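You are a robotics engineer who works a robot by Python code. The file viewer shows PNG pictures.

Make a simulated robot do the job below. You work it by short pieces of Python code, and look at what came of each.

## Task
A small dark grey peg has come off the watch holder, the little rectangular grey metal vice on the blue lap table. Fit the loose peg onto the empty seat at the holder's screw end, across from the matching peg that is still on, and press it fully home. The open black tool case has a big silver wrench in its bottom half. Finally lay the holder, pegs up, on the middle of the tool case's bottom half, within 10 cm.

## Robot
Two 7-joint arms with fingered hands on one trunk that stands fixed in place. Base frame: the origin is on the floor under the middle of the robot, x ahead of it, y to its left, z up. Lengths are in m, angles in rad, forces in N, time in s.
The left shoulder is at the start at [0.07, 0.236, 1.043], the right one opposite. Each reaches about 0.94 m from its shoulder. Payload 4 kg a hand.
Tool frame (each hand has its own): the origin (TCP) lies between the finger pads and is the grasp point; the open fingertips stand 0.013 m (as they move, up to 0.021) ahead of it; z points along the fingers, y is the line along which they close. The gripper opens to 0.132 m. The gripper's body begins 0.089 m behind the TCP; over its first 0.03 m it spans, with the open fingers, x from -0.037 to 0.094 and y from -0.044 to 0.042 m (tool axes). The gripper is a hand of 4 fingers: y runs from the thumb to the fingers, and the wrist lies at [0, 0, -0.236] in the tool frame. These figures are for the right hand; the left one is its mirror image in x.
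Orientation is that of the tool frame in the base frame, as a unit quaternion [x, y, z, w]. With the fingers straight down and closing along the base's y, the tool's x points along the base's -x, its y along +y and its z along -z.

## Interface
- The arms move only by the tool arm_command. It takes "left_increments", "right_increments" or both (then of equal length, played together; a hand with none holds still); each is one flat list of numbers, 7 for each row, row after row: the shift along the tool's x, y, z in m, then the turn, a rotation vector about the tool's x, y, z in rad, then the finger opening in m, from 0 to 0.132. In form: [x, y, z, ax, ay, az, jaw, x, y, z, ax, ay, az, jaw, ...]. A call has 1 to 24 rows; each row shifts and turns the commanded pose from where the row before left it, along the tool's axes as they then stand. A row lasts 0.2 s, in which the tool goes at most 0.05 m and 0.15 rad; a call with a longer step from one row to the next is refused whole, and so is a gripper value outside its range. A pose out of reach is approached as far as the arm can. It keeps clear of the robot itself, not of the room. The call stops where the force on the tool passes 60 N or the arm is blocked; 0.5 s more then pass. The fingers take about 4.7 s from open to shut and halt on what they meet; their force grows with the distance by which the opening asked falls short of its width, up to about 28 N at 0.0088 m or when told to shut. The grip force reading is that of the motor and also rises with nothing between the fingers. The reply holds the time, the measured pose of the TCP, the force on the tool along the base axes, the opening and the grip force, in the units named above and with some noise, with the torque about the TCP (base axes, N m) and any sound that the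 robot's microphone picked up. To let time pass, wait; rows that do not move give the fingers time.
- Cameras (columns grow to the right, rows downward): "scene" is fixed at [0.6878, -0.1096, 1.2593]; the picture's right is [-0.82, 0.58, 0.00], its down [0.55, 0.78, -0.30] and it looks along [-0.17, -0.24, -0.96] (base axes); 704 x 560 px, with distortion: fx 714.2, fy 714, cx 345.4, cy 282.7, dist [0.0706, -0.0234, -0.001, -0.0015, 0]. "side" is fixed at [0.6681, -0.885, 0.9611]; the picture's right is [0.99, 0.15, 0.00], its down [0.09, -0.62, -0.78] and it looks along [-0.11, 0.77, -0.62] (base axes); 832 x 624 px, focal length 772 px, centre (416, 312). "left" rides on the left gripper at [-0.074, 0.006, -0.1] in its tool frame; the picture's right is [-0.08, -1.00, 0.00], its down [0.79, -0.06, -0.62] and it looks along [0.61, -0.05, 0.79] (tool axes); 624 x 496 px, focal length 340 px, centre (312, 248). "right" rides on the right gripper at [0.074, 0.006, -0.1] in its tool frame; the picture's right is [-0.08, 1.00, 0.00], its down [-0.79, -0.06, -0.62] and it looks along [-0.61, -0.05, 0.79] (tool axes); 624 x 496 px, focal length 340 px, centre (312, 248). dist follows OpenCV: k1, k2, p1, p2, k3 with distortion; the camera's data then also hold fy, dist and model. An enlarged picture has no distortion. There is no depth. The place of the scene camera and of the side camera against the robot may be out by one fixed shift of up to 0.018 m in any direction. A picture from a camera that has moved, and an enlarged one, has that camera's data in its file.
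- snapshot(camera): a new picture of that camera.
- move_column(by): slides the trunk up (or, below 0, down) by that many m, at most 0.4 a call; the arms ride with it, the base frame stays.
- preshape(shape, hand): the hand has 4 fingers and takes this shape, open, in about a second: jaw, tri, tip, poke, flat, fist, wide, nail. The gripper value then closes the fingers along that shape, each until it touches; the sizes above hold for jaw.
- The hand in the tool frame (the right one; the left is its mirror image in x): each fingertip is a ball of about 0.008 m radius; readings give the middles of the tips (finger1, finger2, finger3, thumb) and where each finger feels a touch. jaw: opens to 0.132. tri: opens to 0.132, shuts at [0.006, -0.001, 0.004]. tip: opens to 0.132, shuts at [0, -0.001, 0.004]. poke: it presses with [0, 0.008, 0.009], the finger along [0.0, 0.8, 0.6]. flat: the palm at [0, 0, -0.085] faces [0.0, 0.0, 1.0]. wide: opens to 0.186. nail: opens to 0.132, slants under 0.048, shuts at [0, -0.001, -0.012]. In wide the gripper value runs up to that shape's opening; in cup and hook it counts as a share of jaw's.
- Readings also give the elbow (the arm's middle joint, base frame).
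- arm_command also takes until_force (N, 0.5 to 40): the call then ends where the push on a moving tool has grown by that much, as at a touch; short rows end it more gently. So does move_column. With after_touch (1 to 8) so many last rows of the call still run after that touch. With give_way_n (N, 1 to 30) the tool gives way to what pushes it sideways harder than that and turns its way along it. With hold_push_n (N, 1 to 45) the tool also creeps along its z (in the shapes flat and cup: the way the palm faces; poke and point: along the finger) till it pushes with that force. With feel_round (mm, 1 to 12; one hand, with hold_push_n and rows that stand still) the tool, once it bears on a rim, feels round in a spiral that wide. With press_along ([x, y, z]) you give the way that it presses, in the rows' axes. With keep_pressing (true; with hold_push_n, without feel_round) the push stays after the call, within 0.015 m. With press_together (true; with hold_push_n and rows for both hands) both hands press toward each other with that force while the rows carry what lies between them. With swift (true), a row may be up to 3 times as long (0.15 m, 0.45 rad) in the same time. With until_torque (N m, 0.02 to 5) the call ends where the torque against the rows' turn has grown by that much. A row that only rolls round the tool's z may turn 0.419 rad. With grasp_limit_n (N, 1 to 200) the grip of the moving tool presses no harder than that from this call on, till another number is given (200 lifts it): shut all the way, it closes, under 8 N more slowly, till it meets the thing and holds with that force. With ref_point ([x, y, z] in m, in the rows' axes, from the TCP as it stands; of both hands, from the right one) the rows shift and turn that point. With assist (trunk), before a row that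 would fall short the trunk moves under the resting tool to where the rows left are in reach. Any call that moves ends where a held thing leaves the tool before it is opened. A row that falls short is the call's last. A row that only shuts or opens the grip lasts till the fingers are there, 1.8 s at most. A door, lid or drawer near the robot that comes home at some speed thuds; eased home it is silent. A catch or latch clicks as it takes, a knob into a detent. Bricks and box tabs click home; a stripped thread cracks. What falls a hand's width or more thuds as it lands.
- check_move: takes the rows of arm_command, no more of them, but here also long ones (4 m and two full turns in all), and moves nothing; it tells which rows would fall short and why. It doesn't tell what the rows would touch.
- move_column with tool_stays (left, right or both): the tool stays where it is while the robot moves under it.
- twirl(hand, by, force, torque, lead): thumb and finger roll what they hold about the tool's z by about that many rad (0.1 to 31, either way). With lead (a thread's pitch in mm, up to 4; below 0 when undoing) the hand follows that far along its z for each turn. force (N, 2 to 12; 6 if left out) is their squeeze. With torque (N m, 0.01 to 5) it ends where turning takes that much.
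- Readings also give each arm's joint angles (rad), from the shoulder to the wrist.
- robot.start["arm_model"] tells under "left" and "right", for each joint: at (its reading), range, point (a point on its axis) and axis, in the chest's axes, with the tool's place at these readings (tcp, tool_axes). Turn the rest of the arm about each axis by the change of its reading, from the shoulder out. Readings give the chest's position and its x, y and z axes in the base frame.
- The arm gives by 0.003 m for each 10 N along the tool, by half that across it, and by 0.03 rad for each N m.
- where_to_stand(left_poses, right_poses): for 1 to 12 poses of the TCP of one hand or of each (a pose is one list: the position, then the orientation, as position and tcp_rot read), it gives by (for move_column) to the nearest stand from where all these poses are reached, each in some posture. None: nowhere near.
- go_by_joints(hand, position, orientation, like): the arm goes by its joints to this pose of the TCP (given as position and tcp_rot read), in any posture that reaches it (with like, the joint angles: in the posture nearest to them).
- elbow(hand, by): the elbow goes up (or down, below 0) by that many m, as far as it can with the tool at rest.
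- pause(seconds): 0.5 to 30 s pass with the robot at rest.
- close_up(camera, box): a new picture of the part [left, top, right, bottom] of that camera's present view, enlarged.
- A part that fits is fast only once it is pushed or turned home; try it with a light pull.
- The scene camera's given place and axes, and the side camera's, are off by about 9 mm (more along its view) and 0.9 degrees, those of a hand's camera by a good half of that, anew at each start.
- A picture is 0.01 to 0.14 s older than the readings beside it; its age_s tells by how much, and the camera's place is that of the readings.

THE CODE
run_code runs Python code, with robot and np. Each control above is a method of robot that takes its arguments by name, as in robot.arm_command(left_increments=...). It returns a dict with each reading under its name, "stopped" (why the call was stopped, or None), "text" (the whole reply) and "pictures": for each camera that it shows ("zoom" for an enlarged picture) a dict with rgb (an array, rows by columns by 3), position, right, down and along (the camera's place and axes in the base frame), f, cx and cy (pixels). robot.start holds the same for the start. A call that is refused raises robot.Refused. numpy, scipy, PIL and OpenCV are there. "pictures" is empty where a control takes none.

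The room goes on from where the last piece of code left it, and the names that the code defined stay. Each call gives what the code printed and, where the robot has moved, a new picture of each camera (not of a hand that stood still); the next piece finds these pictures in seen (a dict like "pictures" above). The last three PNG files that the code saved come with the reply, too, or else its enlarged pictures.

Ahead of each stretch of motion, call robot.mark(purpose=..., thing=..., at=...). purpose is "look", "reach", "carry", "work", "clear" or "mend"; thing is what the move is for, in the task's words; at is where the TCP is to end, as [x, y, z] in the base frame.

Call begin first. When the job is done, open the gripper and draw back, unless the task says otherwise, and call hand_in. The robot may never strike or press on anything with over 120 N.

Request:
begin()

```text
The code runs in /workdir/runs/start0.
t: 0.0
left_position: [0.4061, -0.0539, 0.5936]
left_tcp_rot: [0.0, 1.0, 0.001, -0.001]
left_force: [0.0, 0.4, 0.0]
left_ft_torque: [-0.01, 0.01, 0.0]
left_gripper_width: 0.1319
left_grasp_force: 0.0
left_shape: jaw
left_fingertips: [[-0.0224, 0.0744, 0.0051], [-0.0002, 0.0739, 0.0046], [0.0234, 0.0739, 0.0048], [-0.0003, -0.0767, 0.0042]]
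left_joint angles: [0.237, -0.063, -0.836, 1.785, 0.321, -2.009, 2.108]
left_elbow: [0.1722, 0.1905, 0.7092]
right_position: [0.3003, -0.3812, 0.607]
right_tcp_rot: [0.0, 1.0, 0.0, 0.0]
right_force: [-0.2, 0.3, 0.5]
right_ft_torque: [0.04, 0.02, 0.0]
right_gripper_width: 0.1323
right_grasp_force: 0.1
right_shape: jaw
right_fingertips: [[0.0234, 0.0741, 0.0051], [-0.0001, 0.0739, 0.0058], [-0.0232, 0.0745, 0.0048], [0.0004, -0.0748, 0.0048]]
right_joint angles: [-0.014, 1.361, -0.321, 2.288, -1.457, -0.38, 0.728]
right_elbow: [0.1004, -0.5734, 0.9606]
trunk travel left (down, up): [-0.522, 0.418]
chest position: [0.002, -0.0021, 1.0433]
chest axes: [[1.0, -0.0002, -0.002], [0.0002, 1.0, 0.0019], [0.002, -0.0019, 1.0]]
at 0 s; pictures: scene, right, left, side
```

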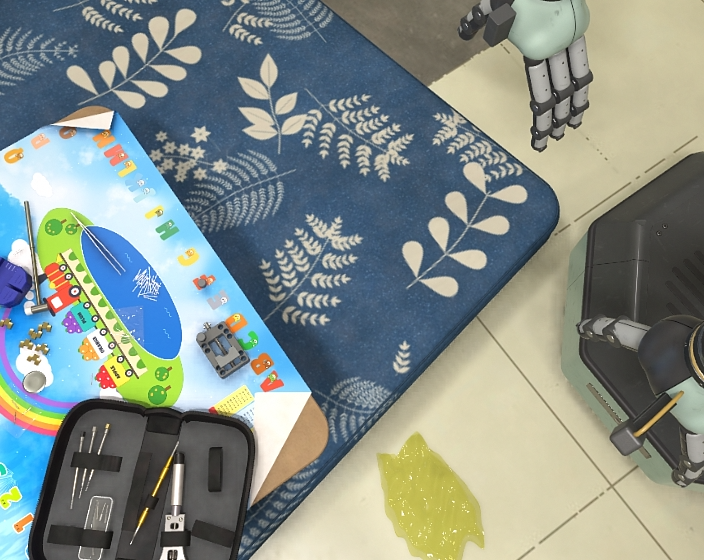

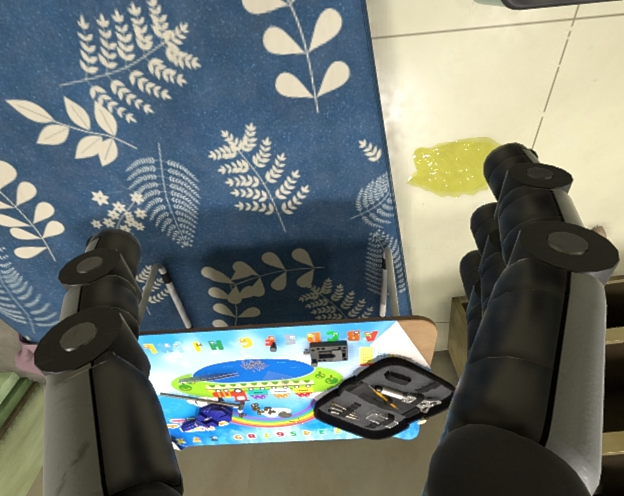

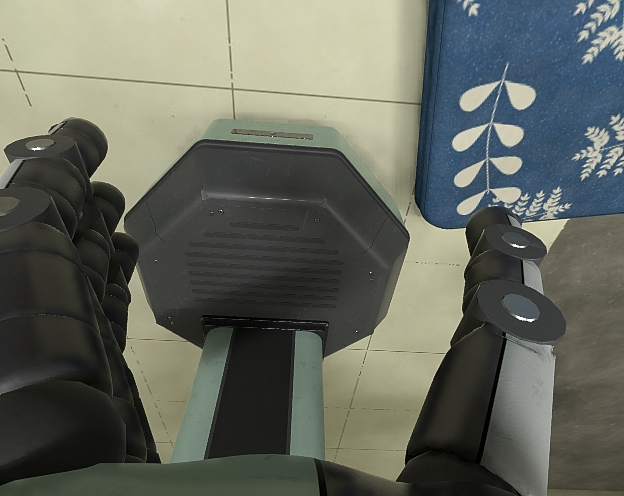

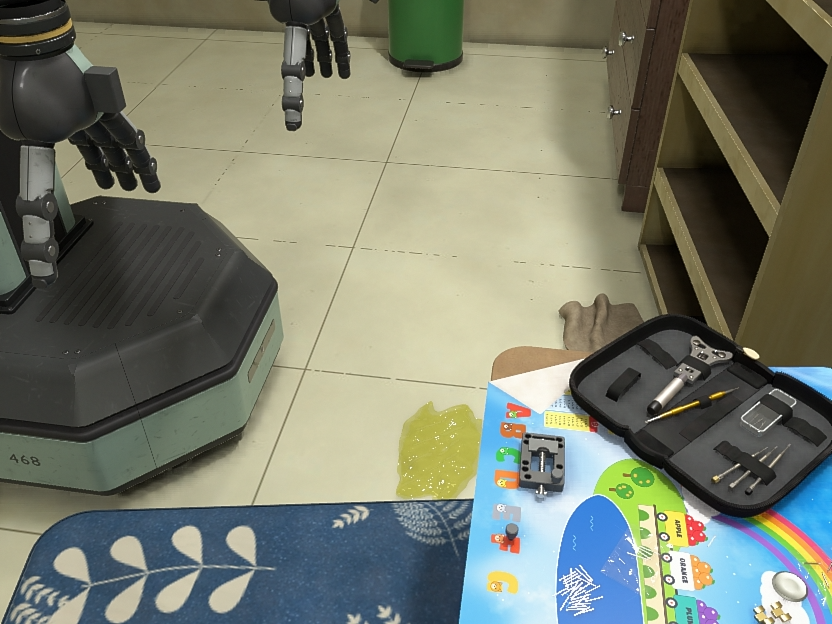

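```python
from PIL import Image
import json
print(robot.start.keys())
for k,v in robot.start['pictures'].items():
    print(k,{a:b for a,b in v.items() if a!='rgb'})
def save(p,name): Image.fromarray(np.asarray(p['rgb']).astype(np.uint8)).save(name)
z1=robot.close_up(camera='side',box=[470,420,610,560])['pictures']['zoom']; save(z1,'a.png')
z2=robot.close_up(camera='scene',box=[165,265,285,385])['pictures']['zoom']; save(z2,'b.png')
z3=robot.close_up(camera='right',box=[255,315,375,385])['pictures']['zoom']; save(z3,'c.png')
for z in (z1,z2,z3): print({a:b for a,b in z.items() if a!='rgb'}, z['rgb'].shape)
print(robot.start['arm_model'])
```

```text
dict_keys(['stopped', 'text', 't', 'left_position', 'left_tcp_rot', 'left_force', 'left_ft_torque', 'left_gripper_width', 'left_grasp_force', 'left_shape', 'left_fingertips', 'left_joint angles', 'left_elbow', 'right_position', 'right_tcp_rot', 'right_force', 'right_ft_torque', 'right_gripper_width', 'right_grasp_force', 'right_shape', 'right_fingertips', 'right_joint angles', 'right_elbow', 'trunk travel left (down, up)', 'chest position', 'chest axes', 'pictures', 'arm_model'])
scene {'position': array([ 0.6878, -0.1096,  1.2593]), 'right': array([-0.8153,  0.5791,  0.    ]), 'down': array([ 0.5532,  0.7788, -0.2957]), 'along': array([-0.1712, -0.241 , -0.9553]), 'f': 714.2, 'cx': 345.4, 'cy': 282.7, 'fy': 714.0, 'dist': array([ 0.0706, -0.0234, -0.001 , -0.0015,  0.    ]), 'model': 'radial', 'age_s': 0.056}
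right {'position': array([ 0.2266, -0.3758,  0.7084]), 'right': array([7.72e-02, 9.97e-01, 6.00e-04]), 'down': array([ 0.7852, -0.0611,  0.6162]), 'along': array([ 0.6144, -0.0472, -0.7876]), 'f': 339.8, 'cx': 312.0, 'cy': 248.0, 'age_s': 0.014}
left {'position': array([ 0.4808, -0.0465,  0.6934]), 'right': array([ 0.0764, -0.997 , -0.0013]), 'down': array([-0.7841, -0.0609,  0.6177]), 'along': array([-0.6159, -0.0461, -0.7865]), 'f': 339.8, 'cx': 312.0, 'cy': 248.0, 'age_s': 0.031}
side {'position': array([ 0.6681, -0.885 ,  0.9611]), 'right': array([0.9894, 0.1455, 0.    ]), 'down': array([ 0.0908, -0.6171, -0.7816]), 'along': array([-0.1137,  0.7733, -0.6238]), 'f': 771.8, 'cx': 416.0, 'cy': 312.0, 'age_s': 0.114}
{'position': array([ 0.6681, -0.885 ,  0.9611]), 'right': array([0.9894, 0.1455, 0.    ]), 'down': array([ 0.0908, -0.6171, -0.7816]), 'along': array([-0.1137,  0.7733, -0.6238]), 'f': 3439.9, 'cx': -136.7, 'cy': -481.4, 'age_s': 0.114} (624, 832, 3)
{'position': array([ 0.6878, -0.1096,  1.2593]), 'right': array([-0.8153,  0.5791,  0.    ]), 'down': array([ 0.5532,  0.7788, -0.2957]), 'along': array([-0.1712, -0.241 , -0.9553]), 'f': 3356.0, 'cx': 915.1, 'cy': 83.2, 'age_s': 0.056} (563, 704, 3)
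{'position': array([ 0.2266, -0.3758,  0.7084]), 'right': array([7.72e-02, 9.97e-01, 6.00e-04]), 'down': array([ 0.7852, -0.0611,  0.6162]), 'along': array([ 0.6144, -0.0472, -0.7876]), 'f': 1767.0, 'cx': 296.4, 'cy': -282.4, 'age_s': 0.014} (496, 624, 3)
{'left': {'at': [0.23754, -0.06231, -0.83654, 1.78547, 0.32062, -2.00975, 2.10871], 'range': [[-1.15192, 2.96706], [-0.40143, 2.56563], [-2.56563, 2.56563], [0.03491, 2.51327], [-1.46608, 1.46608], [-2.00713, 2.00713], [-3.00197, 3.00197]], 'point': [[0.0679, 0.1642, 0.0001], [0.0679, 0.2375, 0.0], [0.0926, 0.2308, -0.1011], [0.1702, 0.192, -0.3303], [0.3428, -0.0138, -0.2447], [0.4037, -0.0501, -0.211], [0.4039, -0.0503, -0.266]], 'axis': [[0.0, -1.0, 0.0019], [0.9714, 0.0004, 0.2373], [-0.2368, 0.0641, 0.9694], [-0.731, -0.669, -0.1344], [-0.3676, 0.2203, 0.9035], [-0.5125, -0.8587, 0.0008], [-0.0031, 0.0027, 1.0]], 'slides': [False, False, False, False, False, False, False], 'tcp': [0.4044, -0.0508, -0.4474], 'tool_axes': [[-1.0, 0.0002, -0.0031], [0.0003, 1.0, -0.0027], [0.0031, -0.0027, -1.0]]}, 'right': {'at': [-0.01414, 1.36136, -0.32097, 2.28865, -1.45718, -0.37961, 0.7285], 'range': [[-1.15192, 2.96706], [-0.40143, 2.56563], [-2.56563, 2.56563], [0.03491, 2.51327], [-1.46608, 1.46608], [-2.00713, 2.00713], [-3.00197, 3.00197]], 'point': [[0.0679, -0.1603, 0.0007], [0.0679, -0.2335, 0.0009], [0.0676, -0.3355, -0.0206], [0.0967, -0.5714, -0.0808], [0.316, -0.3991, -0.1219], [0.2969, -0.3777, -0.1949], [0.2971, -0.3779, -0.2499]], 'axis': [[0.0, -1.0, 0.0019], [-0.9999, 0.0, 0.0121], [-0.0025, -0.9785, -0.206], [0.3268, -0.1955, 0.9246], [0.6198, -0.6943, -0.3659], [0.746, 0.666, -0.0002], [0.0032, -0.0039, -1.0]], 'slides': [False, False, False, False, False, False, False], 'tcp': [0.2976, -0.3786, -0.4313], 'tool_axes':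 [[-1.0, -0.0004, -0.0032], [-0.0003, 1.0, -0.0039], [0.0032, -0.0039, -1.0]]}}
at 0 s; pictures: a.png, b.png, c.png
```

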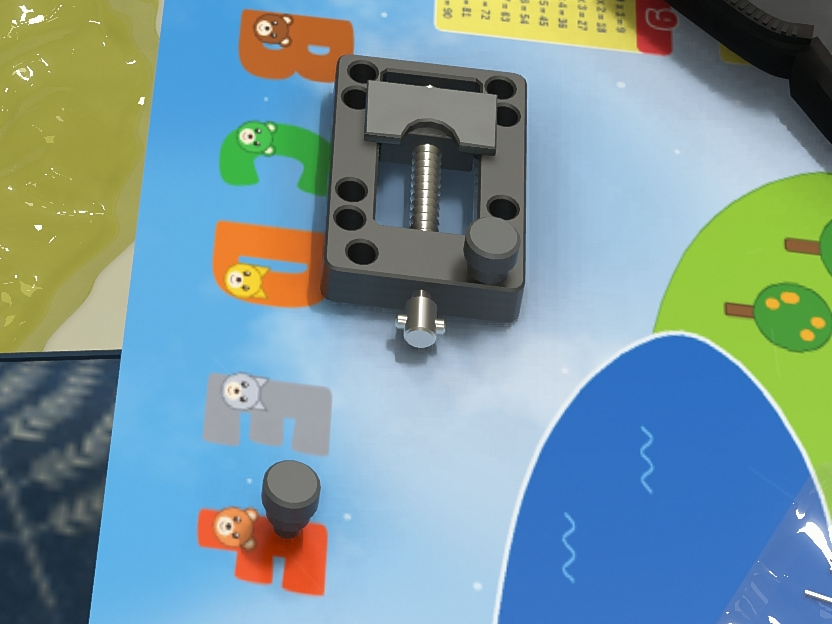

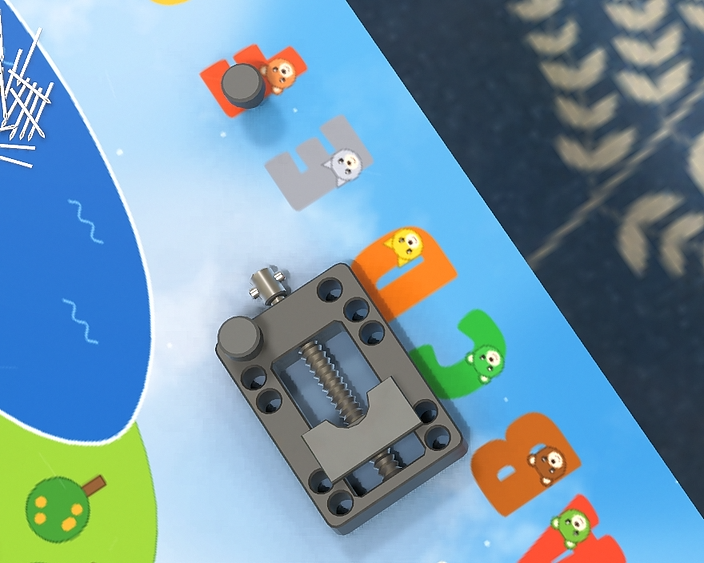

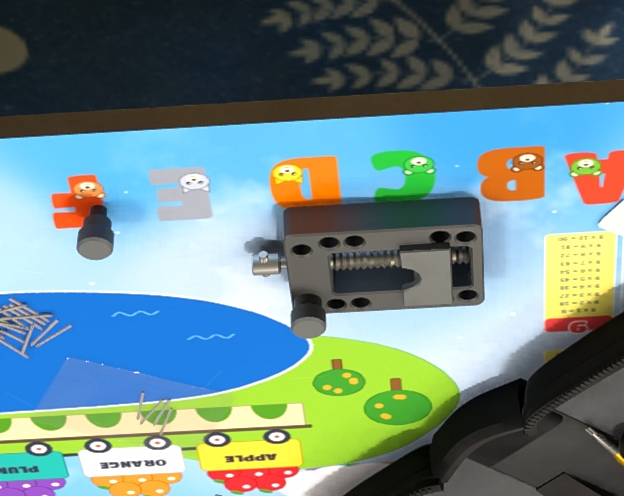

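```python
s1=robot.close_up(camera='side',box=[490,515,535,550])['pictures']['zoom']; save(s1,'a.png')
s2=robot.close_up(camera='side',box=[500,425,590,505])['pictures']['zoom']; save(s2,'b.png')
s3=robot.close_up(camera='right',box=[260,328,320,376])['pictures']['zoom']; save(s3,'c.png')
def ray(p,u,v):
    d=p['along']+p['right']*(u-p['cx'])/p['f']+p['down']*(v-p['cy'])/p.get('fy',p['f'])
    return np.array(p['position']),d/np.linalg.norm(d)
def tri(*obs):
    A=np.zeros((3,3));b=np.zeros(3);R=[]
    for p,u,v in obs:
        o,d=ray(p,u,v);M=np.eye(3)-np.outer(d,d);A+=M;b+=M@o;R.append((o,M))
    x=np.linalg.solve(A,b)
    return x,[round(float(np.linalg.norm(M@(x-o))),4) for o,M in R]
def onz(p,u,v,z):
    o,d=ray(p,u,v);return o+d*(z-o[2])/d[2]
def proj(p,x):
    d=np.array(x)-p['position'];zz=d@p['along'];return np.array([p['cx']+p['f']*(d@p['right'])/zz,p['cy']+p['f']*(d@p['down'])/zz])
np.set_printoptions(precision=4,suppress=True)
F={'pegtop':[(291,482),(241,83),(95,248)],
'fixpeg':[(492,238),(238,337),(308,326)],
'seat':[(362,252),(330,290),(301,249)],
'h2':[(349,217),(357,309),(331,242)],
'h3':[(351,189),(371,332),(353,241)],
'h5':[(363,71),(437,438),(466,236)],
'h5r':[(500,87),(340,502),(467,295)],
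'bearF':[(232,527),(281,73),(88,189)],
'bearE':[(241,391),(346,164),(195,182)],
'bearD':[(243,281),(408,243),(288,174)],
'bearC':[(256,137),(485,361),(420,164)],
'bearB':[(272,29),(547,464),(527,161)]}
for k,v in F.items():
    print(k,tri((z1,*v[0]),(z2,*v[1]),(z3,*v[2])),tri((z1,*v[0]),(z2,*v[1])))
```

```text
pegtop (array([ 0.6863, -0.4573,  0.3752]), [0.0062, 0.0168, 0.0169]) (array([ 0.6868, -0.4454,  0.3625]), [0.006, 0.006])
fixpeg (array([ 0.7257, -0.3942,  0.381 ]), [0.0063, 0.0166, 0.0166]) (array([ 0.7262, -0.3818,  0.3707]), [0.0065, 0.0065])
seat (array([ 0.6988, -0.394 ,  0.3712]), [0.0065, 0.0168, 0.017]) (array([ 0.6989, -0.3813,  0.3607]), [0.0065, 0.0065])
h2 (array([ 0.6957, -0.3847,  0.3714]), [0.0064, 0.0164, 0.0166]) (array([ 0.6957, -0.3723,  0.3613]), [0.0064, 0.0064])
h3 (array([ 0.696 , -0.3773,  0.3715]), [0.0064, 0.0166, 0.0171]) (array([ 0.696 , -0.3645,  0.3617]), [0.0063, 0.0063])
h5 (array([ 0.6977, -0.3421,  0.371 ]), [0.0064, 0.0163, 0.0169]) (array([ 0.6973, -0.3292,  0.3624]), [0.0064, 0.0064])
h5r (array([ 0.7284, -0.3425,  0.3713]), [0.0064, 0.0165, 0.0167]) (array([ 0.7285, -0.3298,  0.3625]), [0.0067, 0.0067])
bearF (array([ 0.6756, -0.459 ,  0.3607]), [0.0061, 0.0171, 0.0171]) (array([ 0.6758, -0.447 ,  0.347 ]), [0.006, 0.006])
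bearE (array([ 0.6754, -0.4255,  0.3607]), [0.0061, 0.0169, 0.017]) (array([ 0.6754, -0.4131,  0.3484]), [0.0061, 0.0061])
bearD (array([ 0.6742, -0.3962,  0.3605]), [0.0061, 0.017, 0.017]) (array([ 0.6738, -0.3835,  0.3489]), [0.0063, 0.0063])
bearC (array([ 0.675 , -0.3551,  0.3598]), [0.0062, 0.0162, 0.0169]) (array([ 0.6745, -0.3424,  0.3506]), [0.0061, 0.0061])
bearB (array([ 0.6772, -0.3215,  0.3594]), [0.0062, 0.0163, 0.0172]) (array([ 0.6764, -0.3083,  0.3511]), [0.006, 0.006])
at 0 s; pictures: a.png, b.png, c.png
```

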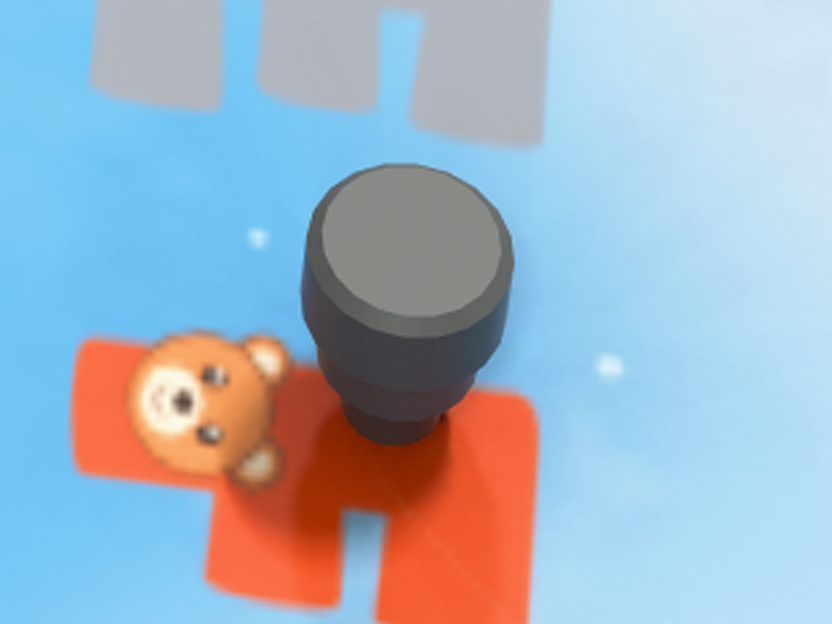

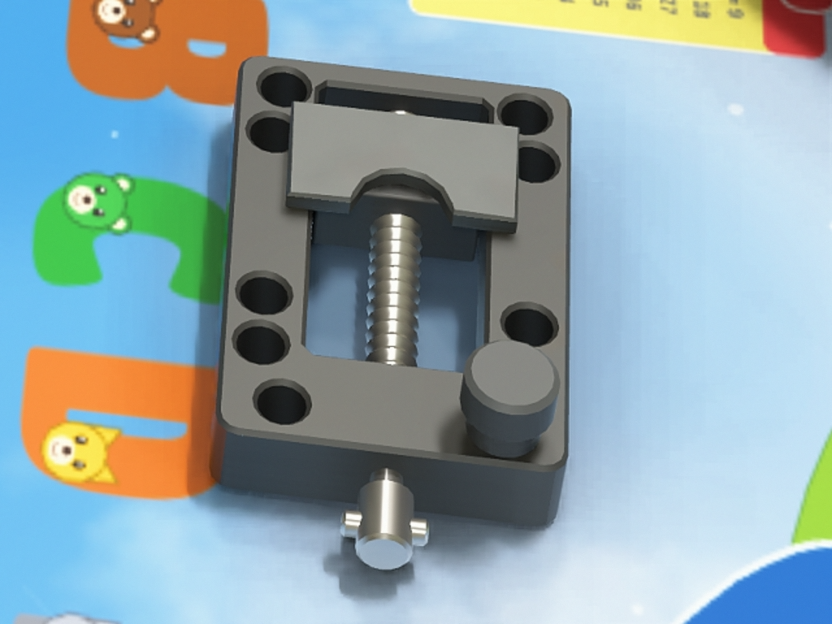

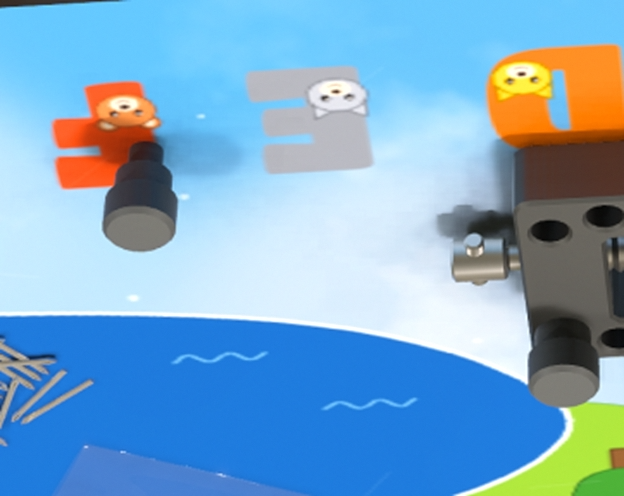

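```python
c1=robot.close_up(camera='side',box=[555,300,795,480])['pictures']['zoom']; save(c1,'a.png')
c2=robot.close_up(camera='scene',box=[70,390,283,560])['pictures']['zoom']; save(c2,'b.png')
c3=robot.close_up(camera='right',box=[335,340,465,443])['pictures']['zoom']; save(c3,'c.png')
```

```text
at 0 s; pictures: a.png, b.png, c.png
```

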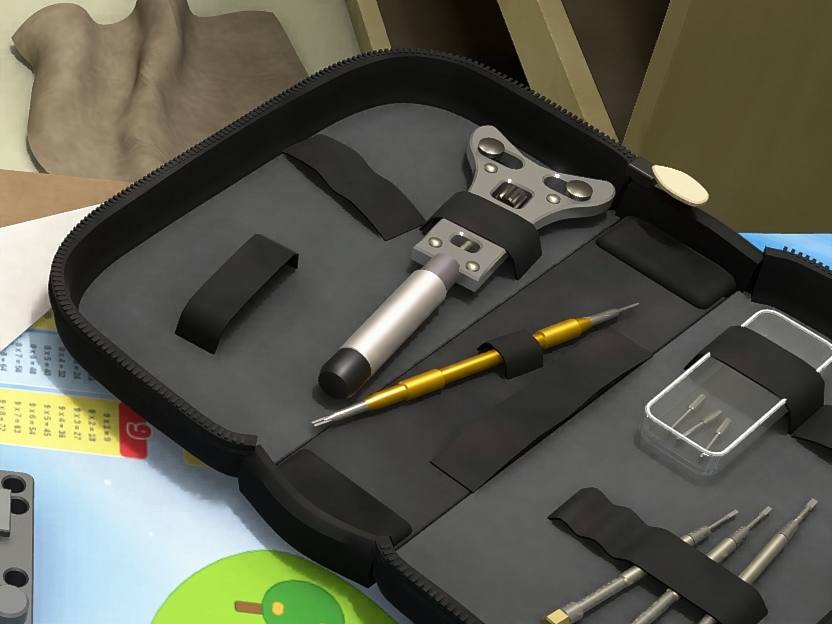

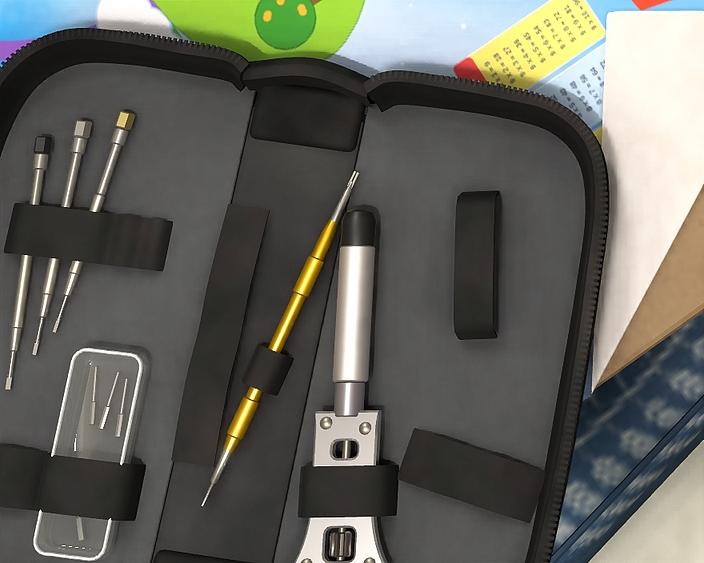

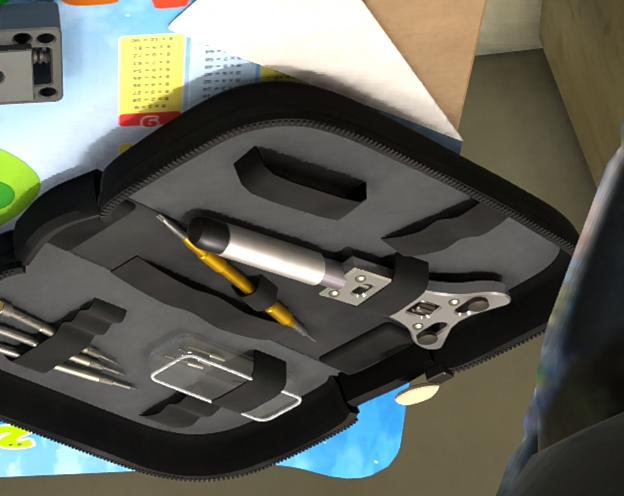

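```python
f1=robot.close_up(camera='side',box=[0,110,240,290])['pictures']['zoom']; save(f1,'a.png')
f2=robot.close_up(camera='side',box=[220,0,420,150])['pictures']['zoom']; save(f2,'b.png')
f3=robot.close_up(camera='scene',box=[430,0,630,160])['pictures']['zoom']; save(f3,'c.png')
from scipy.spatial.transform import Rotation as Rot
def tips(r,h):
    return np.array(r[h+'_position'])+Rot.from_quat(r[h+'_tcp_rot']).apply(np.array(r[h+'_fingertips']))
print([proj(f1,t) for t in tips(robot.start,'right')])
print([proj(f2,t) for t in tips(robot.start,'left')])
print([proj(f3,t) for t in tips(robot.start,'right')])
```

```text
[array([309.0982, 283.73  ]), array([392.4335, 292.8562]), array([474.738, 294.82 ]), array([ 90.3268, 621.2554])]
[array([463.1158, 329.8607]), array([390.2012, 324.5549]), array([313.6922, 320.6225]), array([248.7012, 543.1492])]
[array([453.3857, 358.1563]), array([390.7534, 399.9984]), array([331.7656, 440.5578]), array([79.5847, 46.2757])]
at 0 s; pictures: a.png, b.png, c.png
```

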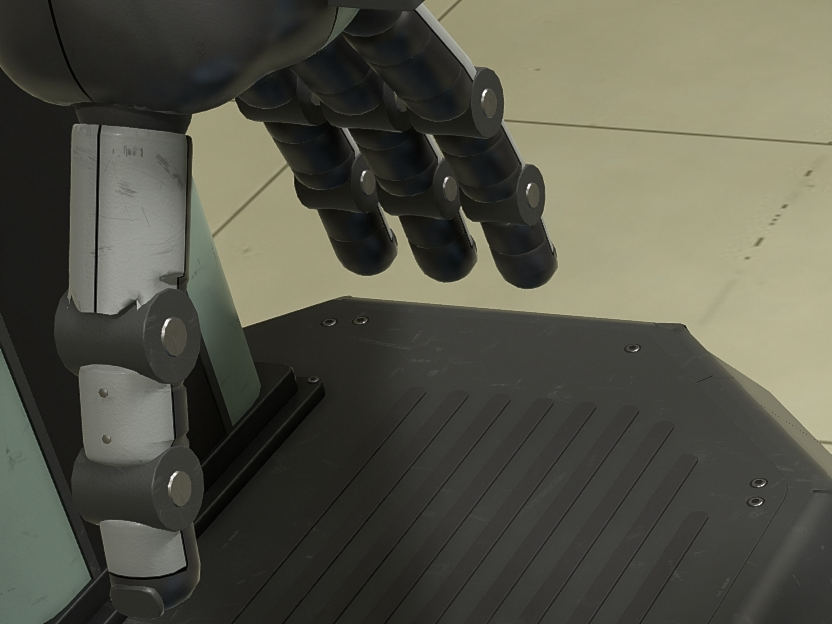

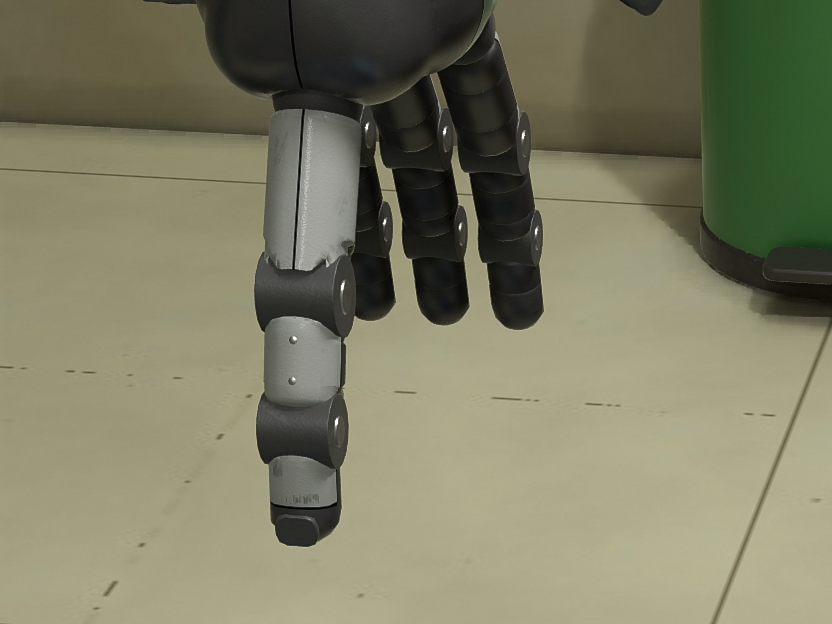

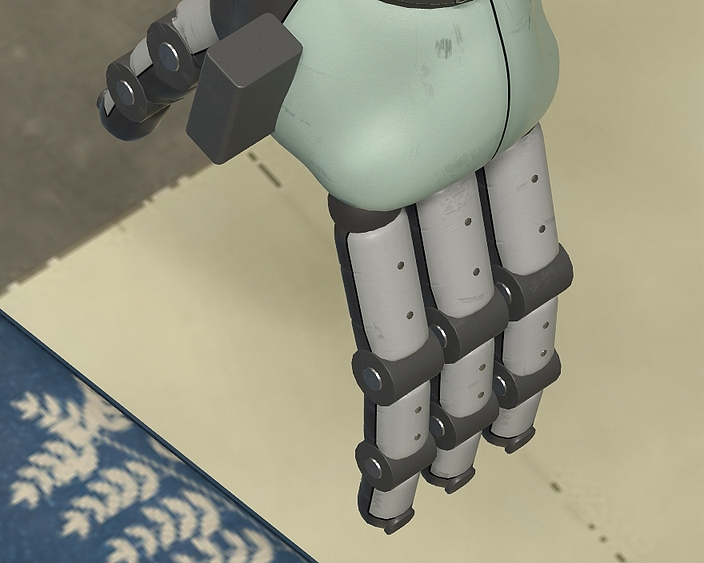

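```python
import cv2
from scipy.optimize import least_squares
def full(cam):
    H,W=robot.start['pictures'][cam]['rgb'].shape[:2]
    p=robot.close_up(camera=cam,box=[0,0,W,H])['pictures']['zoom'];p['cam']=cam;return p
for p,c in [(z1,'side'),(z2,'scene'),(z3,'right'),(s1,'side'),(s2,'side'),(s3,'right'),(c1,'side'),(c2,'scene'),(c3,'right'),(f1,'side'),(f2,'side'),(f3,'scene')]: p['cam']=c
def zoom(cam,box):
    p=robot.close_up(camera=cam,box=[int(round(b)) for b in box])['pictures']['zoom'];p['cam']=cam;return p
CAMS=['side','scene','right','left']
COR={c:np.zeros(6) for c in CAMS}
def cor(p,C=None):
    C=COR if C is None else C
    c=C[p['cam']];R=np.stack([p['right'],p['down'],p['along']],1)
    U,_,Vt=np.linalg.svd(R);R=U@Vt
    q={k:v for k,v in p.items()};q['position']=p['position']+R@c[:3];R2=R@Rot.from_rotvec(c[3:]).as_matrix()
    q['right'],q['down'],q['along']=R2.T;return q
def projN(p,X):
    d=np.asarray(X)-p['position'];zz=d@p['along'];return np.stack([p['cx']+p['f']*(d@p['right'])/zz,p['cy']+p['f']*(d@p['down'])/zz],-1)
def ortho(p,z,x0,x1,y0,y1,res):
    xs=np.arange(x0,x1,res);ys=np.arange(y1,y0,-res);X,Y=np.meshgrid(xs,ys)
    uv=projN(cor(p),np.stack([X,Y,np.full_like(X,z)],-1)).astype(np.float32)
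    return cv2.remap(np.asarray(p['rgb']).astype(np.uint8),uv[...,0],uv[...,1],cv2.INTER_LINEAR),uv
T_side=zoom('side',[450,338,832,624]);T_scene=zoom('scene',[0,180,340,450]);T_right=zoom('right',[150,290,440,490])
try:
    A_side,A_scene,A_right,A_left=[full(c) for c in CAMS]
except Exception as e: print(e)
save(T_side,'a.png');save(T_scene,'b.png');save(T_right,'c.png')
```

```text
at 0 s; pictures: a.png, b.png, c.png
```

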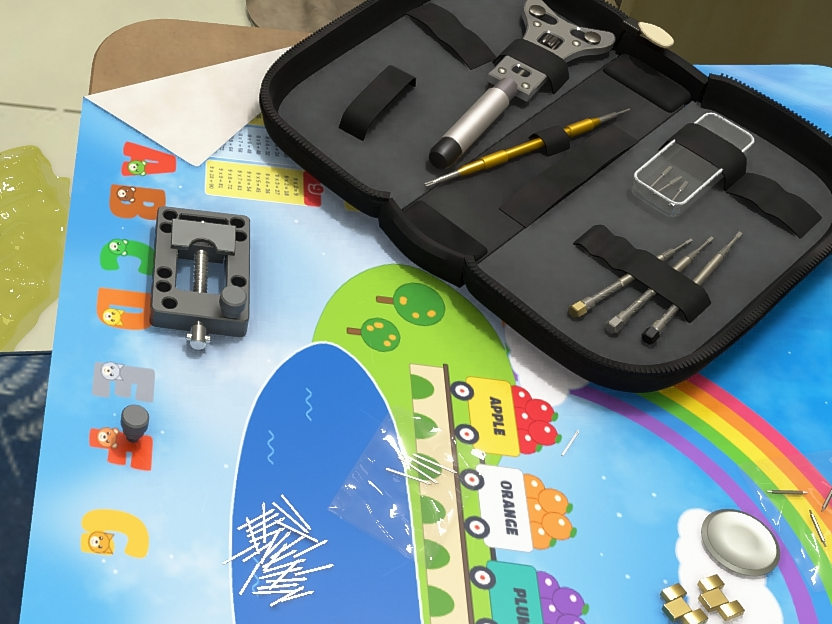

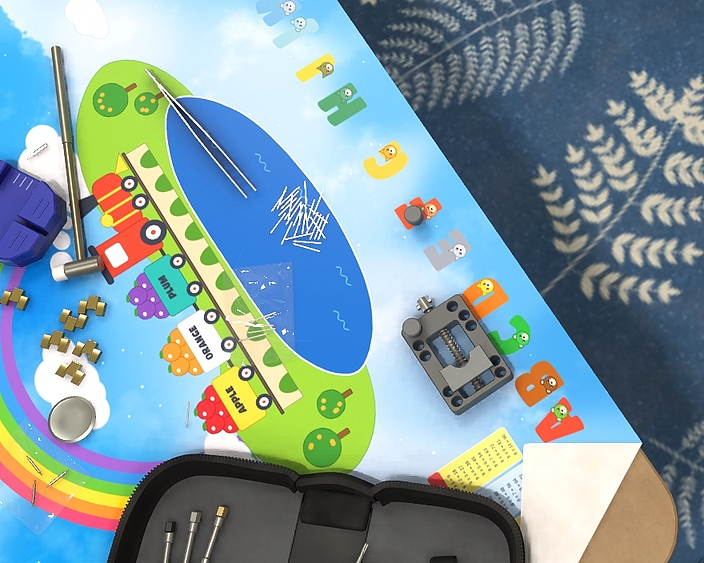

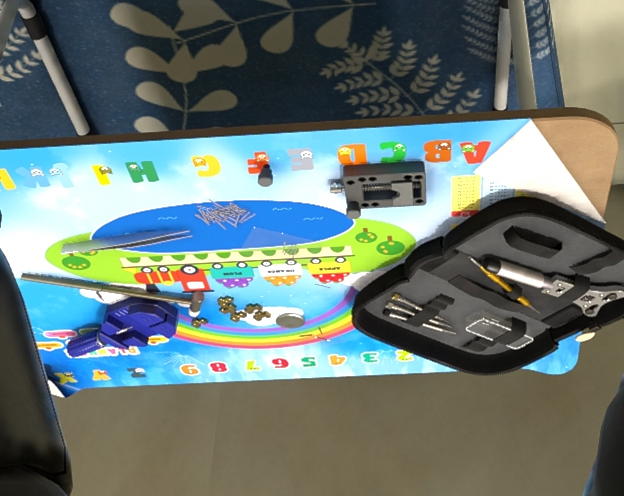

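```python
sift=cv2.SIFT_create(contrastThreshold=0.02)
def match(p,q,z,box,res,thr=2.0):
    a,ua=ortho(p,z,*box,res);b,ub=ortho(q,z,*box,res)
    ka,da=sift.detectAndCompute(cv2.cvtColor(a,cv2.COLOR_RGB2GRAY),None);kb,db=sift.detectAndCompute(cv2.cvtColor(b,cv2.COLOR_RGB2GRAY),None)
    if da is None or db is None: return np.zeros((0,2)),np.zeros((0,2))
    m=[x for x,y in cv2.BFMatcher().knnMatch(da,db,k=2) if x.distance<0.8*y.distance]
    A=np.array([ka[x.queryIdx].pt for x in m]);B=np.array([kb[x.trainIdx].pt for x in m])
    ok=np.linalg.norm(A-B,axis=1)*res<0.08;A,B=A[ok],B[ok]
    if len(A)<8: return np.zeros((0,2)),np.zeros((0,2))
    H,inl=cv2.findHomography(A,B,cv2.RANSAC,thr);inl=inl.ravel()>0;A,B=A[inl],B[inl]
    w=lambda P:np.stack([box[0]+P[:,0]*res,box[3]-P[:,1]*res,np.full(len(P),z)],-1)
    return projN(cor(p),w(A)),projN(cor(q),w(B))
PM=[]
for p,q in [(T_side,T_scene),(T_side,T_right),(T_scene,T_right)]:
    a,b=match(p,q,0.35,(0.62,1.05,-0.8,-0.2),0.0006);print(len(a));PM.append(('table',p,q,a,b))
print(tri((A_side,255,547),(A_scene,418,250)),tri((A_side,75,563),(A_scene,474,178)))
for p,q in [(A_side,A_scene),(A_side,A_right),(A_scene,A_right),(A_left,A_scene),(A_left,A_right),(A_left,A_side)]:
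    a,b=match(p,q,0.11,(0.15,0.8,-0.9,-0.15),0.0012);print(len(a));PM.append(('bed',p,q,a,b))
KN=[]
for t,uv in zip(tips(robot.start,'right'),[(366,247),(446,253),(527,259),(157,577)]): KN.append((f1,t,uv,0.0012))
for t,uv in zip(tips(robot.start,'left'),[(518,305),(443,300),(371,296),(308,513)]): KN.append((f2,t,uv,0.0012))
for t,uv in zip(tips(robot.start,'right'),[(508,420),(447,460),(385,502),(128,110)]): KN.append((f3,t,uv,0.0015))
def raysN(p,uv):
    d=p['along']+np.outer((uv[:,0]-p['cx'])/p['f'],p['right'])+np.outer((uv[:,1]-p['cy'])/p['f'],p['down']);return d
def onzN(p,uv,z):
    d=raysN(p,np.atleast_2d(np.array(uv,float)));return p['position']+d*((z-p['position'][2])/d[:,2])[:,None]
def solve():
    def res(x):
        C={c:x[6*i:6*i+6] for i,c in enumerate(CAMS)};Z={'table':x[24],'bed':x[25]};r=[]
        for c in CAMS:
            s=(0.012,0.012) if c in('side','scene') else (0.003,0.006)
            r+=[C[c][:3]/s[0],C[c][3:]/s[1]]
        for pl,p,q,a,b in PM:
            if len(a): r.append(((onzN(cor(p,C),a,Z[pl])-onzN(cor(q,C),b,Z[pl]))[:,:2]/(0.0007 if pl=='table' else 0.0015)/max(1,np.sqrt(len(a)/30))).ravel())
        for p,t,uv,s in KN:
            pc=cor(p,C);r.append((projN(pc,t)-uv)/pc['f']*np.linalg.norm(t-pc['position'])/s)
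        return np.concatenate(r)
    x0=np.r_[np.concatenate([COR[c] for c in CAMS]),0.35,0.11]
    S=least_squares(res,x0,loss='soft_l1',x_scale=0.01)
    cov=np.linalg.inv(S.jac.T@S.jac)
    for i,c in enumerate(CAMS): COR[c]=S.x[6*i:6*i+6];print(c,COR[c],np.sqrt(np.diag(cov))[6*i:6*i+6])
    print(S.x[24:],np.sqrt(np.diag(cov))[24:],np.sqrt(np.mean(S.fun**2)),S.fun[-24:])
    return S.x[24]
ZT=solve()
for k,v in F.items():
    print(k,tri((cor(z1),*v[0]),(cor(z2),*v[1]),(cor(z3),*v[2])))
```

```text
257
69
111
(array([ 0.3776, -0.3642,  0.1561]), [0.0164, 0.0164]) (array([ 0.1969, -0.4172,  0.1519]), [0.0081, 0.0081])
190
97
708
300
128
81
side [-0.0026  0.0048 -0.0071 -0.0047 -0.0104 -0.0095] [0.0029 0.0013 0.0028 0.0012 0.0026 0.0021]
scene [-0.0059 -0.0038 -0.0028  0.0165 -0.0124 -0.0062] [0.0015 0.0017 0.0034 0.0012 0.0017 0.0029]
right [ 0.0041 -0.0005 -0.005   0.0061  0.0072  0.0048] [0.0011 0.001  0.0008 0.001  0.0022 0.0025]
left [ 0.0059  0.0049 -0.0011 -0.0018  0.0028 -0.0029] [0.0024 0.0025 0.0017 0.0029 0.0029 0.003 ]
[0.3614 0.0911] [0.0016 0.0029] 0.15908591078101877 [-0.0424  0.4035  0.4202  1.2739  0.4143  0.4226 -0.8125 -0.093  -0.2357
 -0.6674  0.4812 -0.8595 -0.541  -0.9605 -0.8177 -0.3103 -0.4628  0.0864
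 -0.7887  0.3717 -0.1438 -0.0121  1.107   0.0458]
pegtop (array([ 0.6859, -0.4671,  0.3758]), [0.0003, 0.0001, 0.0003])
fixpeg (array([ 0.7241, -0.4032,  0.3822]), [0.0003, 0.0001, 0.0002])
seat (array([ 0.6972, -0.4033,  0.3723]), [0.0002, 0.0002, 0.0002])
h2 (array([ 0.6939, -0.394 ,  0.3726]), [0.0004, 0.0003, 0.0005])
h3 (array([ 0.694 , -0.3866,  0.3727]), [0.0001, 0.0001, 0.0001])
h5 (array([ 0.695 , -0.3512,  0.3725]), [0.0001, 0.0001, 0.0002])
h5r (array([ 0.7258, -0.3514,  0.3728]), [0.0001, 0.0001, 0.0002])
bearF (array([ 0.6752, -0.469 ,  0.3612]), [0.0005, 0.0002, 0.0005])
bearE (array([ 0.6744, -0.4352,  0.3614]), [0.0005, 0.0002, 0.0006])
bearD (array([ 0.6725, -0.4058,  0.3615]), [0.0007, 0.0004, 0.0008])
bearC (array([ 0.6726, -0.3646,  0.3612]), [0.0003, 0.0004, 0.0006])
bearB (array([ 0.674 , -0.3309,  0.3611]), [0.0003, 0.0002, 0.0003])
at 0 s; pictures: none, as the robot has not moved
```

```python
print(tri((cor(s1),411,241),(cor(s3),139,229),(cor(z2),241,83)))
print(tri((cor(s2),510,374),(cor(s3),563,385),(cor(z2),238,337)))
print(tri((cor(s2),282,402),(cor(s3),550,230),(cor(z2),330,290)))
PEG=tri((cor(s1),411,241),(cor(s3),139,229),(cor(z2),241,83))[0]
FIX=tri((cor(s2),510,374),(cor(s3),563,385),(cor(z2),238,337))[0]
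SEAT=tri((cor(s2),282,402),(cor(s3),550,230),(cor(z2),330,290))[0]
def circ(img,p,c,r,col=(255,0,0)):
    a=np.linspace(0,2*np.pi,60);P=np.array(c)+r*np.stack([np.cos(a),np.sin(a),0*a],1)
    cv2.polylines(img,[(projN(cor(p),P)*16).astype(np.int32)],True,col,1,cv2.LINE_AA,4)
def im(p): return np.ascontiguousarray(np.asarray(p['rgb']).astype(np.uint8)).copy()
def bright(a,g=0.6): return (255*(a/255.)**g).astype(np.uint8)
s4=zoom('right',[262,346,286,367])
for p,n,uv in [(s1,'a.png',(411,241)),(s4,'b.png',None)]:
    I=bright(im(p));c=PEG if uv is None else onz(cor(p),*uv,PEG[2])
    for dz,r in [(0,0.0044),(-0.0008,0.0052),(-0.005,0.0052),(-0.0098,0.004),(-0.0145,0.0024)]: circ(I,p,c+[0,0,dz],r,(0,255,0))
    Image.fromarray(I).save(n)
for n,uv in dict(c1=(215,428),c2=(566,468),c3=(572,90),c4=(240,55),hl=(252,400),hr=(312,405),il=(258,402),ir=(306,406)).items(): print(n,onz(cor(s2),*uv,SEAT[2]))
o,_=ortho(c2,0.365,0.68,0.98,-0.36,-0.10,0.0004)
o2,_=ortho(c1,0.365,0.68,0.98,-0.36,-0.10,0.0004)
Image.fromarray(bright(np.hstack([o,o2]))).save('c.png')
```

```text
(array([ 0.6861, -0.4671,  0.376 ]), [0.0003, 0.0003, 0.0001])
(array([ 0.7241, -0.4031,  0.3827]), [0.0003, 0.0002, 0.0002])
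(array([ 0.6972, -0.4032,  0.3724]), [0.0003, 0.0003, 0.0002])
c1 [ 0.6892 -0.4089  0.3724]
c2 [ 0.7319 -0.4082  0.3724]
c3 [ 0.7319 -0.3461  0.3724]
c4 [ 0.689  -0.3469  0.3724]
hl [ 0.6935 -0.4038  0.3724]
hr [ 0.7008 -0.4034  0.3724]
il [ 0.6942 -0.404   0.3724]
ir [ 0.7001 -0.4037  0.3724]
at 0 s; pictures: a.png, b.png, c.png
```

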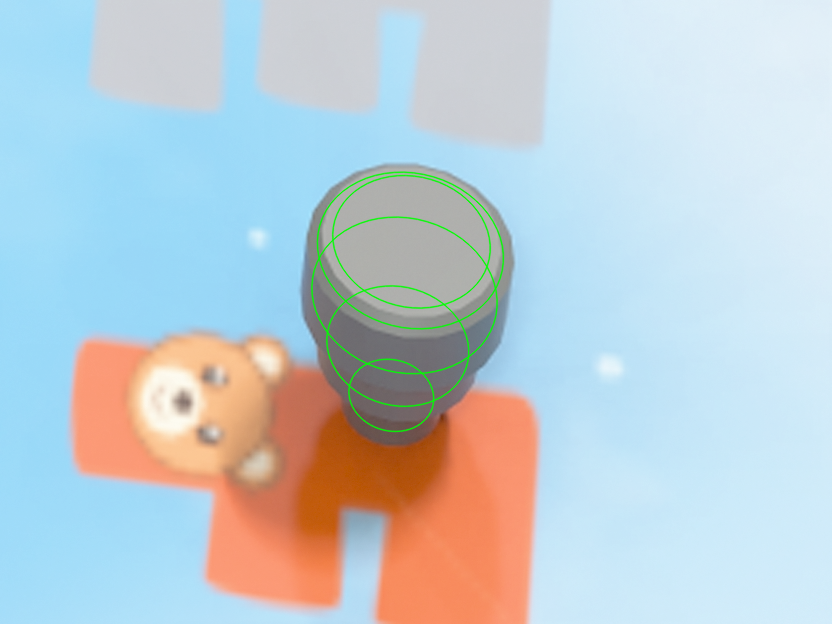

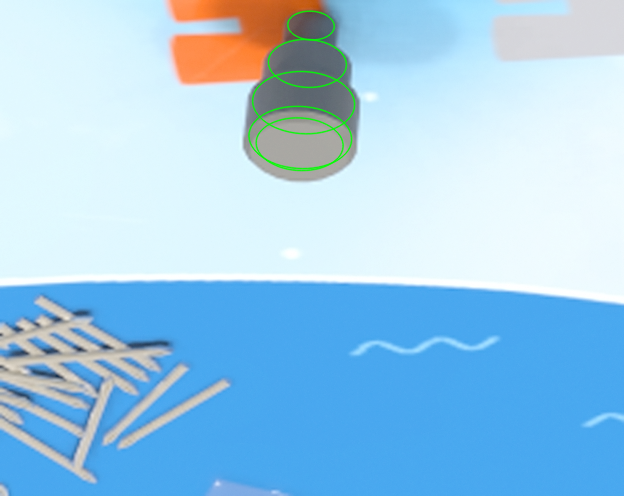

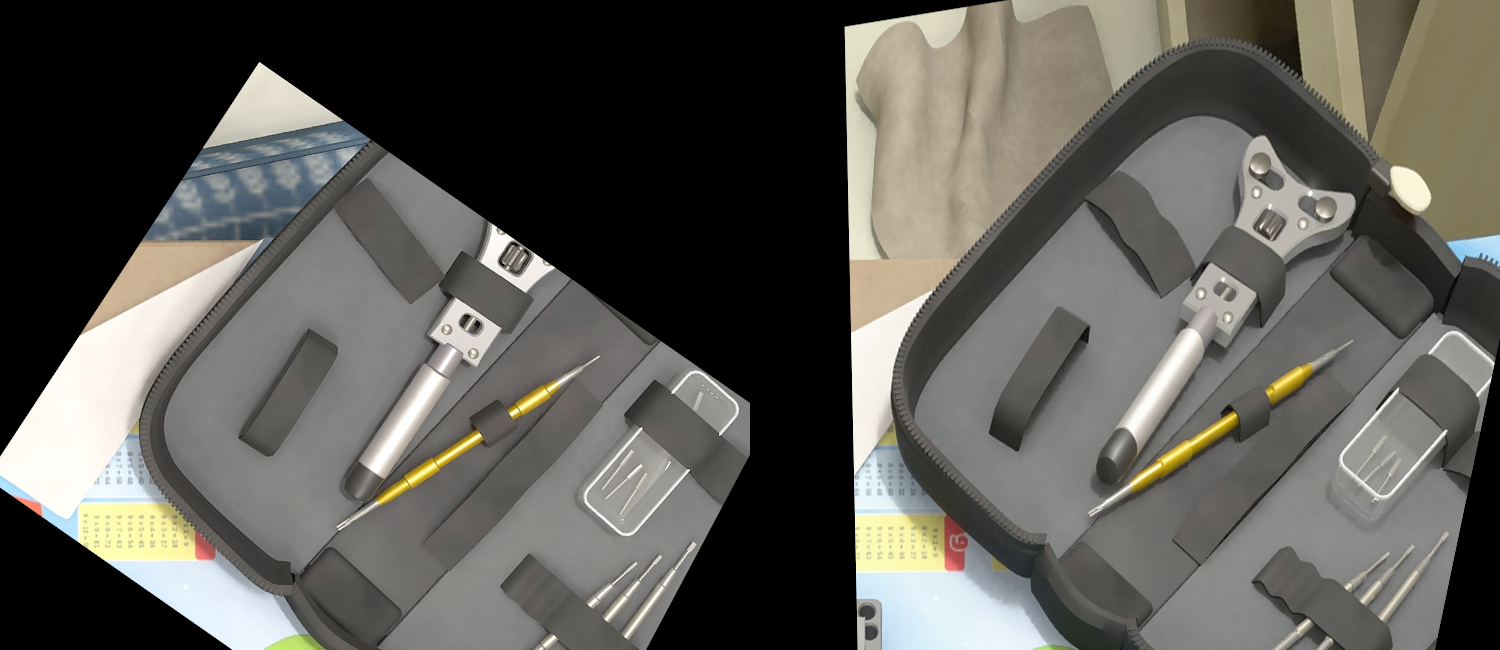

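```python
G={'loopfl':[(256,235),(497,333)],'loopfr':[(298,254),(455,333)],'loopbl':[(176,334),(499,191)],'loopbr':[(215,354),(459,193)],
'scr1':[(435,242),(365,428)],'scr2':[(471,266),(325,423)],'fs1':[(386,240),(414,429)],'fs2':[(284,152),(544,470)],'fs3':[(319,134),(531,521)],'fs4':[(424,222),(399,478)],
'rimend':[(252,441),(371,85)],'tooltip':[(313,424),(356,172)],'tooltip2':[(638,304),(203,505)]}
for k,v in G.items(): print(k,tri((cor(c1),*v[0]),(cor(c2),*v[1])))
R0=Rot.from_quat([0,1,0,0])
def Ry(deg): return Rot.from_euler('z',deg,degrees=True)*R0
def pose(p,deg): return [float(v) for v in p]+[float(v) for v in Ry(deg).as_quat()]
for name,ps in {'peg45':[pose([0.686,-0.467,0.378],45),pose([0.697,-0.403,0.44],45)],
 'peg0':[pose([0.686,-0.467,0.378],0)],
 'hold90':[pose([0.71,-0.377,0.373],90)],'hold-90':[pose([0.71,-0.377,0.373],-90)],
 'case':[pose([0.825,-0.21,0.378],47),pose([0.825,-0.21,0.46],47)],
 'all':[pose([0.686,-0.467,0.378],45),pose([0.697,-0.403,0.44],45),pose([0.71,-0.377,0.373],90),pose([0.825,-0.21,0.378],47),pose([0.825,-0.21,0.46],47)]}.items():
    print(name,robot.where_to_stand(right_poses=ps)['text'])
```

```text
loopfl (array([ 0.8014, -0.2314,  0.3723]), [0.0001, 0.0001])
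loopfr (array([ 0.8137, -0.2399,  0.3737]), [0.0, 0.0])
loopbl (array([ 0.7754, -0.2747,  0.3661]), [0.0003, 0.0003])
loopbr (array([ 0.7873, -0.2824,  0.3668]), [0.0002, 0.0002])
scr1 (array([ 0.8565, -0.2301,  0.3763]), [0.0001, 0.0001])
scr2 (array([ 0.8669, -0.2396,  0.3763]), [0.0002, 0.0002])
fs1 (array([ 0.844 , -0.221 ,  0.3669]), [0.0001, 0.0001])
fs2 (array([ 0.8134, -0.1827,  0.3674]), [0.0004, 0.0004])
fs3 (array([ 0.8261, -0.1709,  0.3671]), [0.0002, 0.0002])
fs4 (array([ 0.857 , -0.2099,  0.3666]), [0.0001, 0.0001])
rimend (array([ 0.7928, -0.3315,  0.3812]), [0.0006, 0.0006])
tooltip (array([ 0.8145, -0.3101,  0.3694]), [0.0, 0.0])
tooltip2 (array([ 0.9185, -0.2416,  0.3695]), [0.0004, 0.0004])
peg45 by: -0.4
peg0 by: -0.4
hold90 by: -0.4
hold-90 by: -0.4
case by: None
all by: None
at 0 s; pictures: scene, side
```

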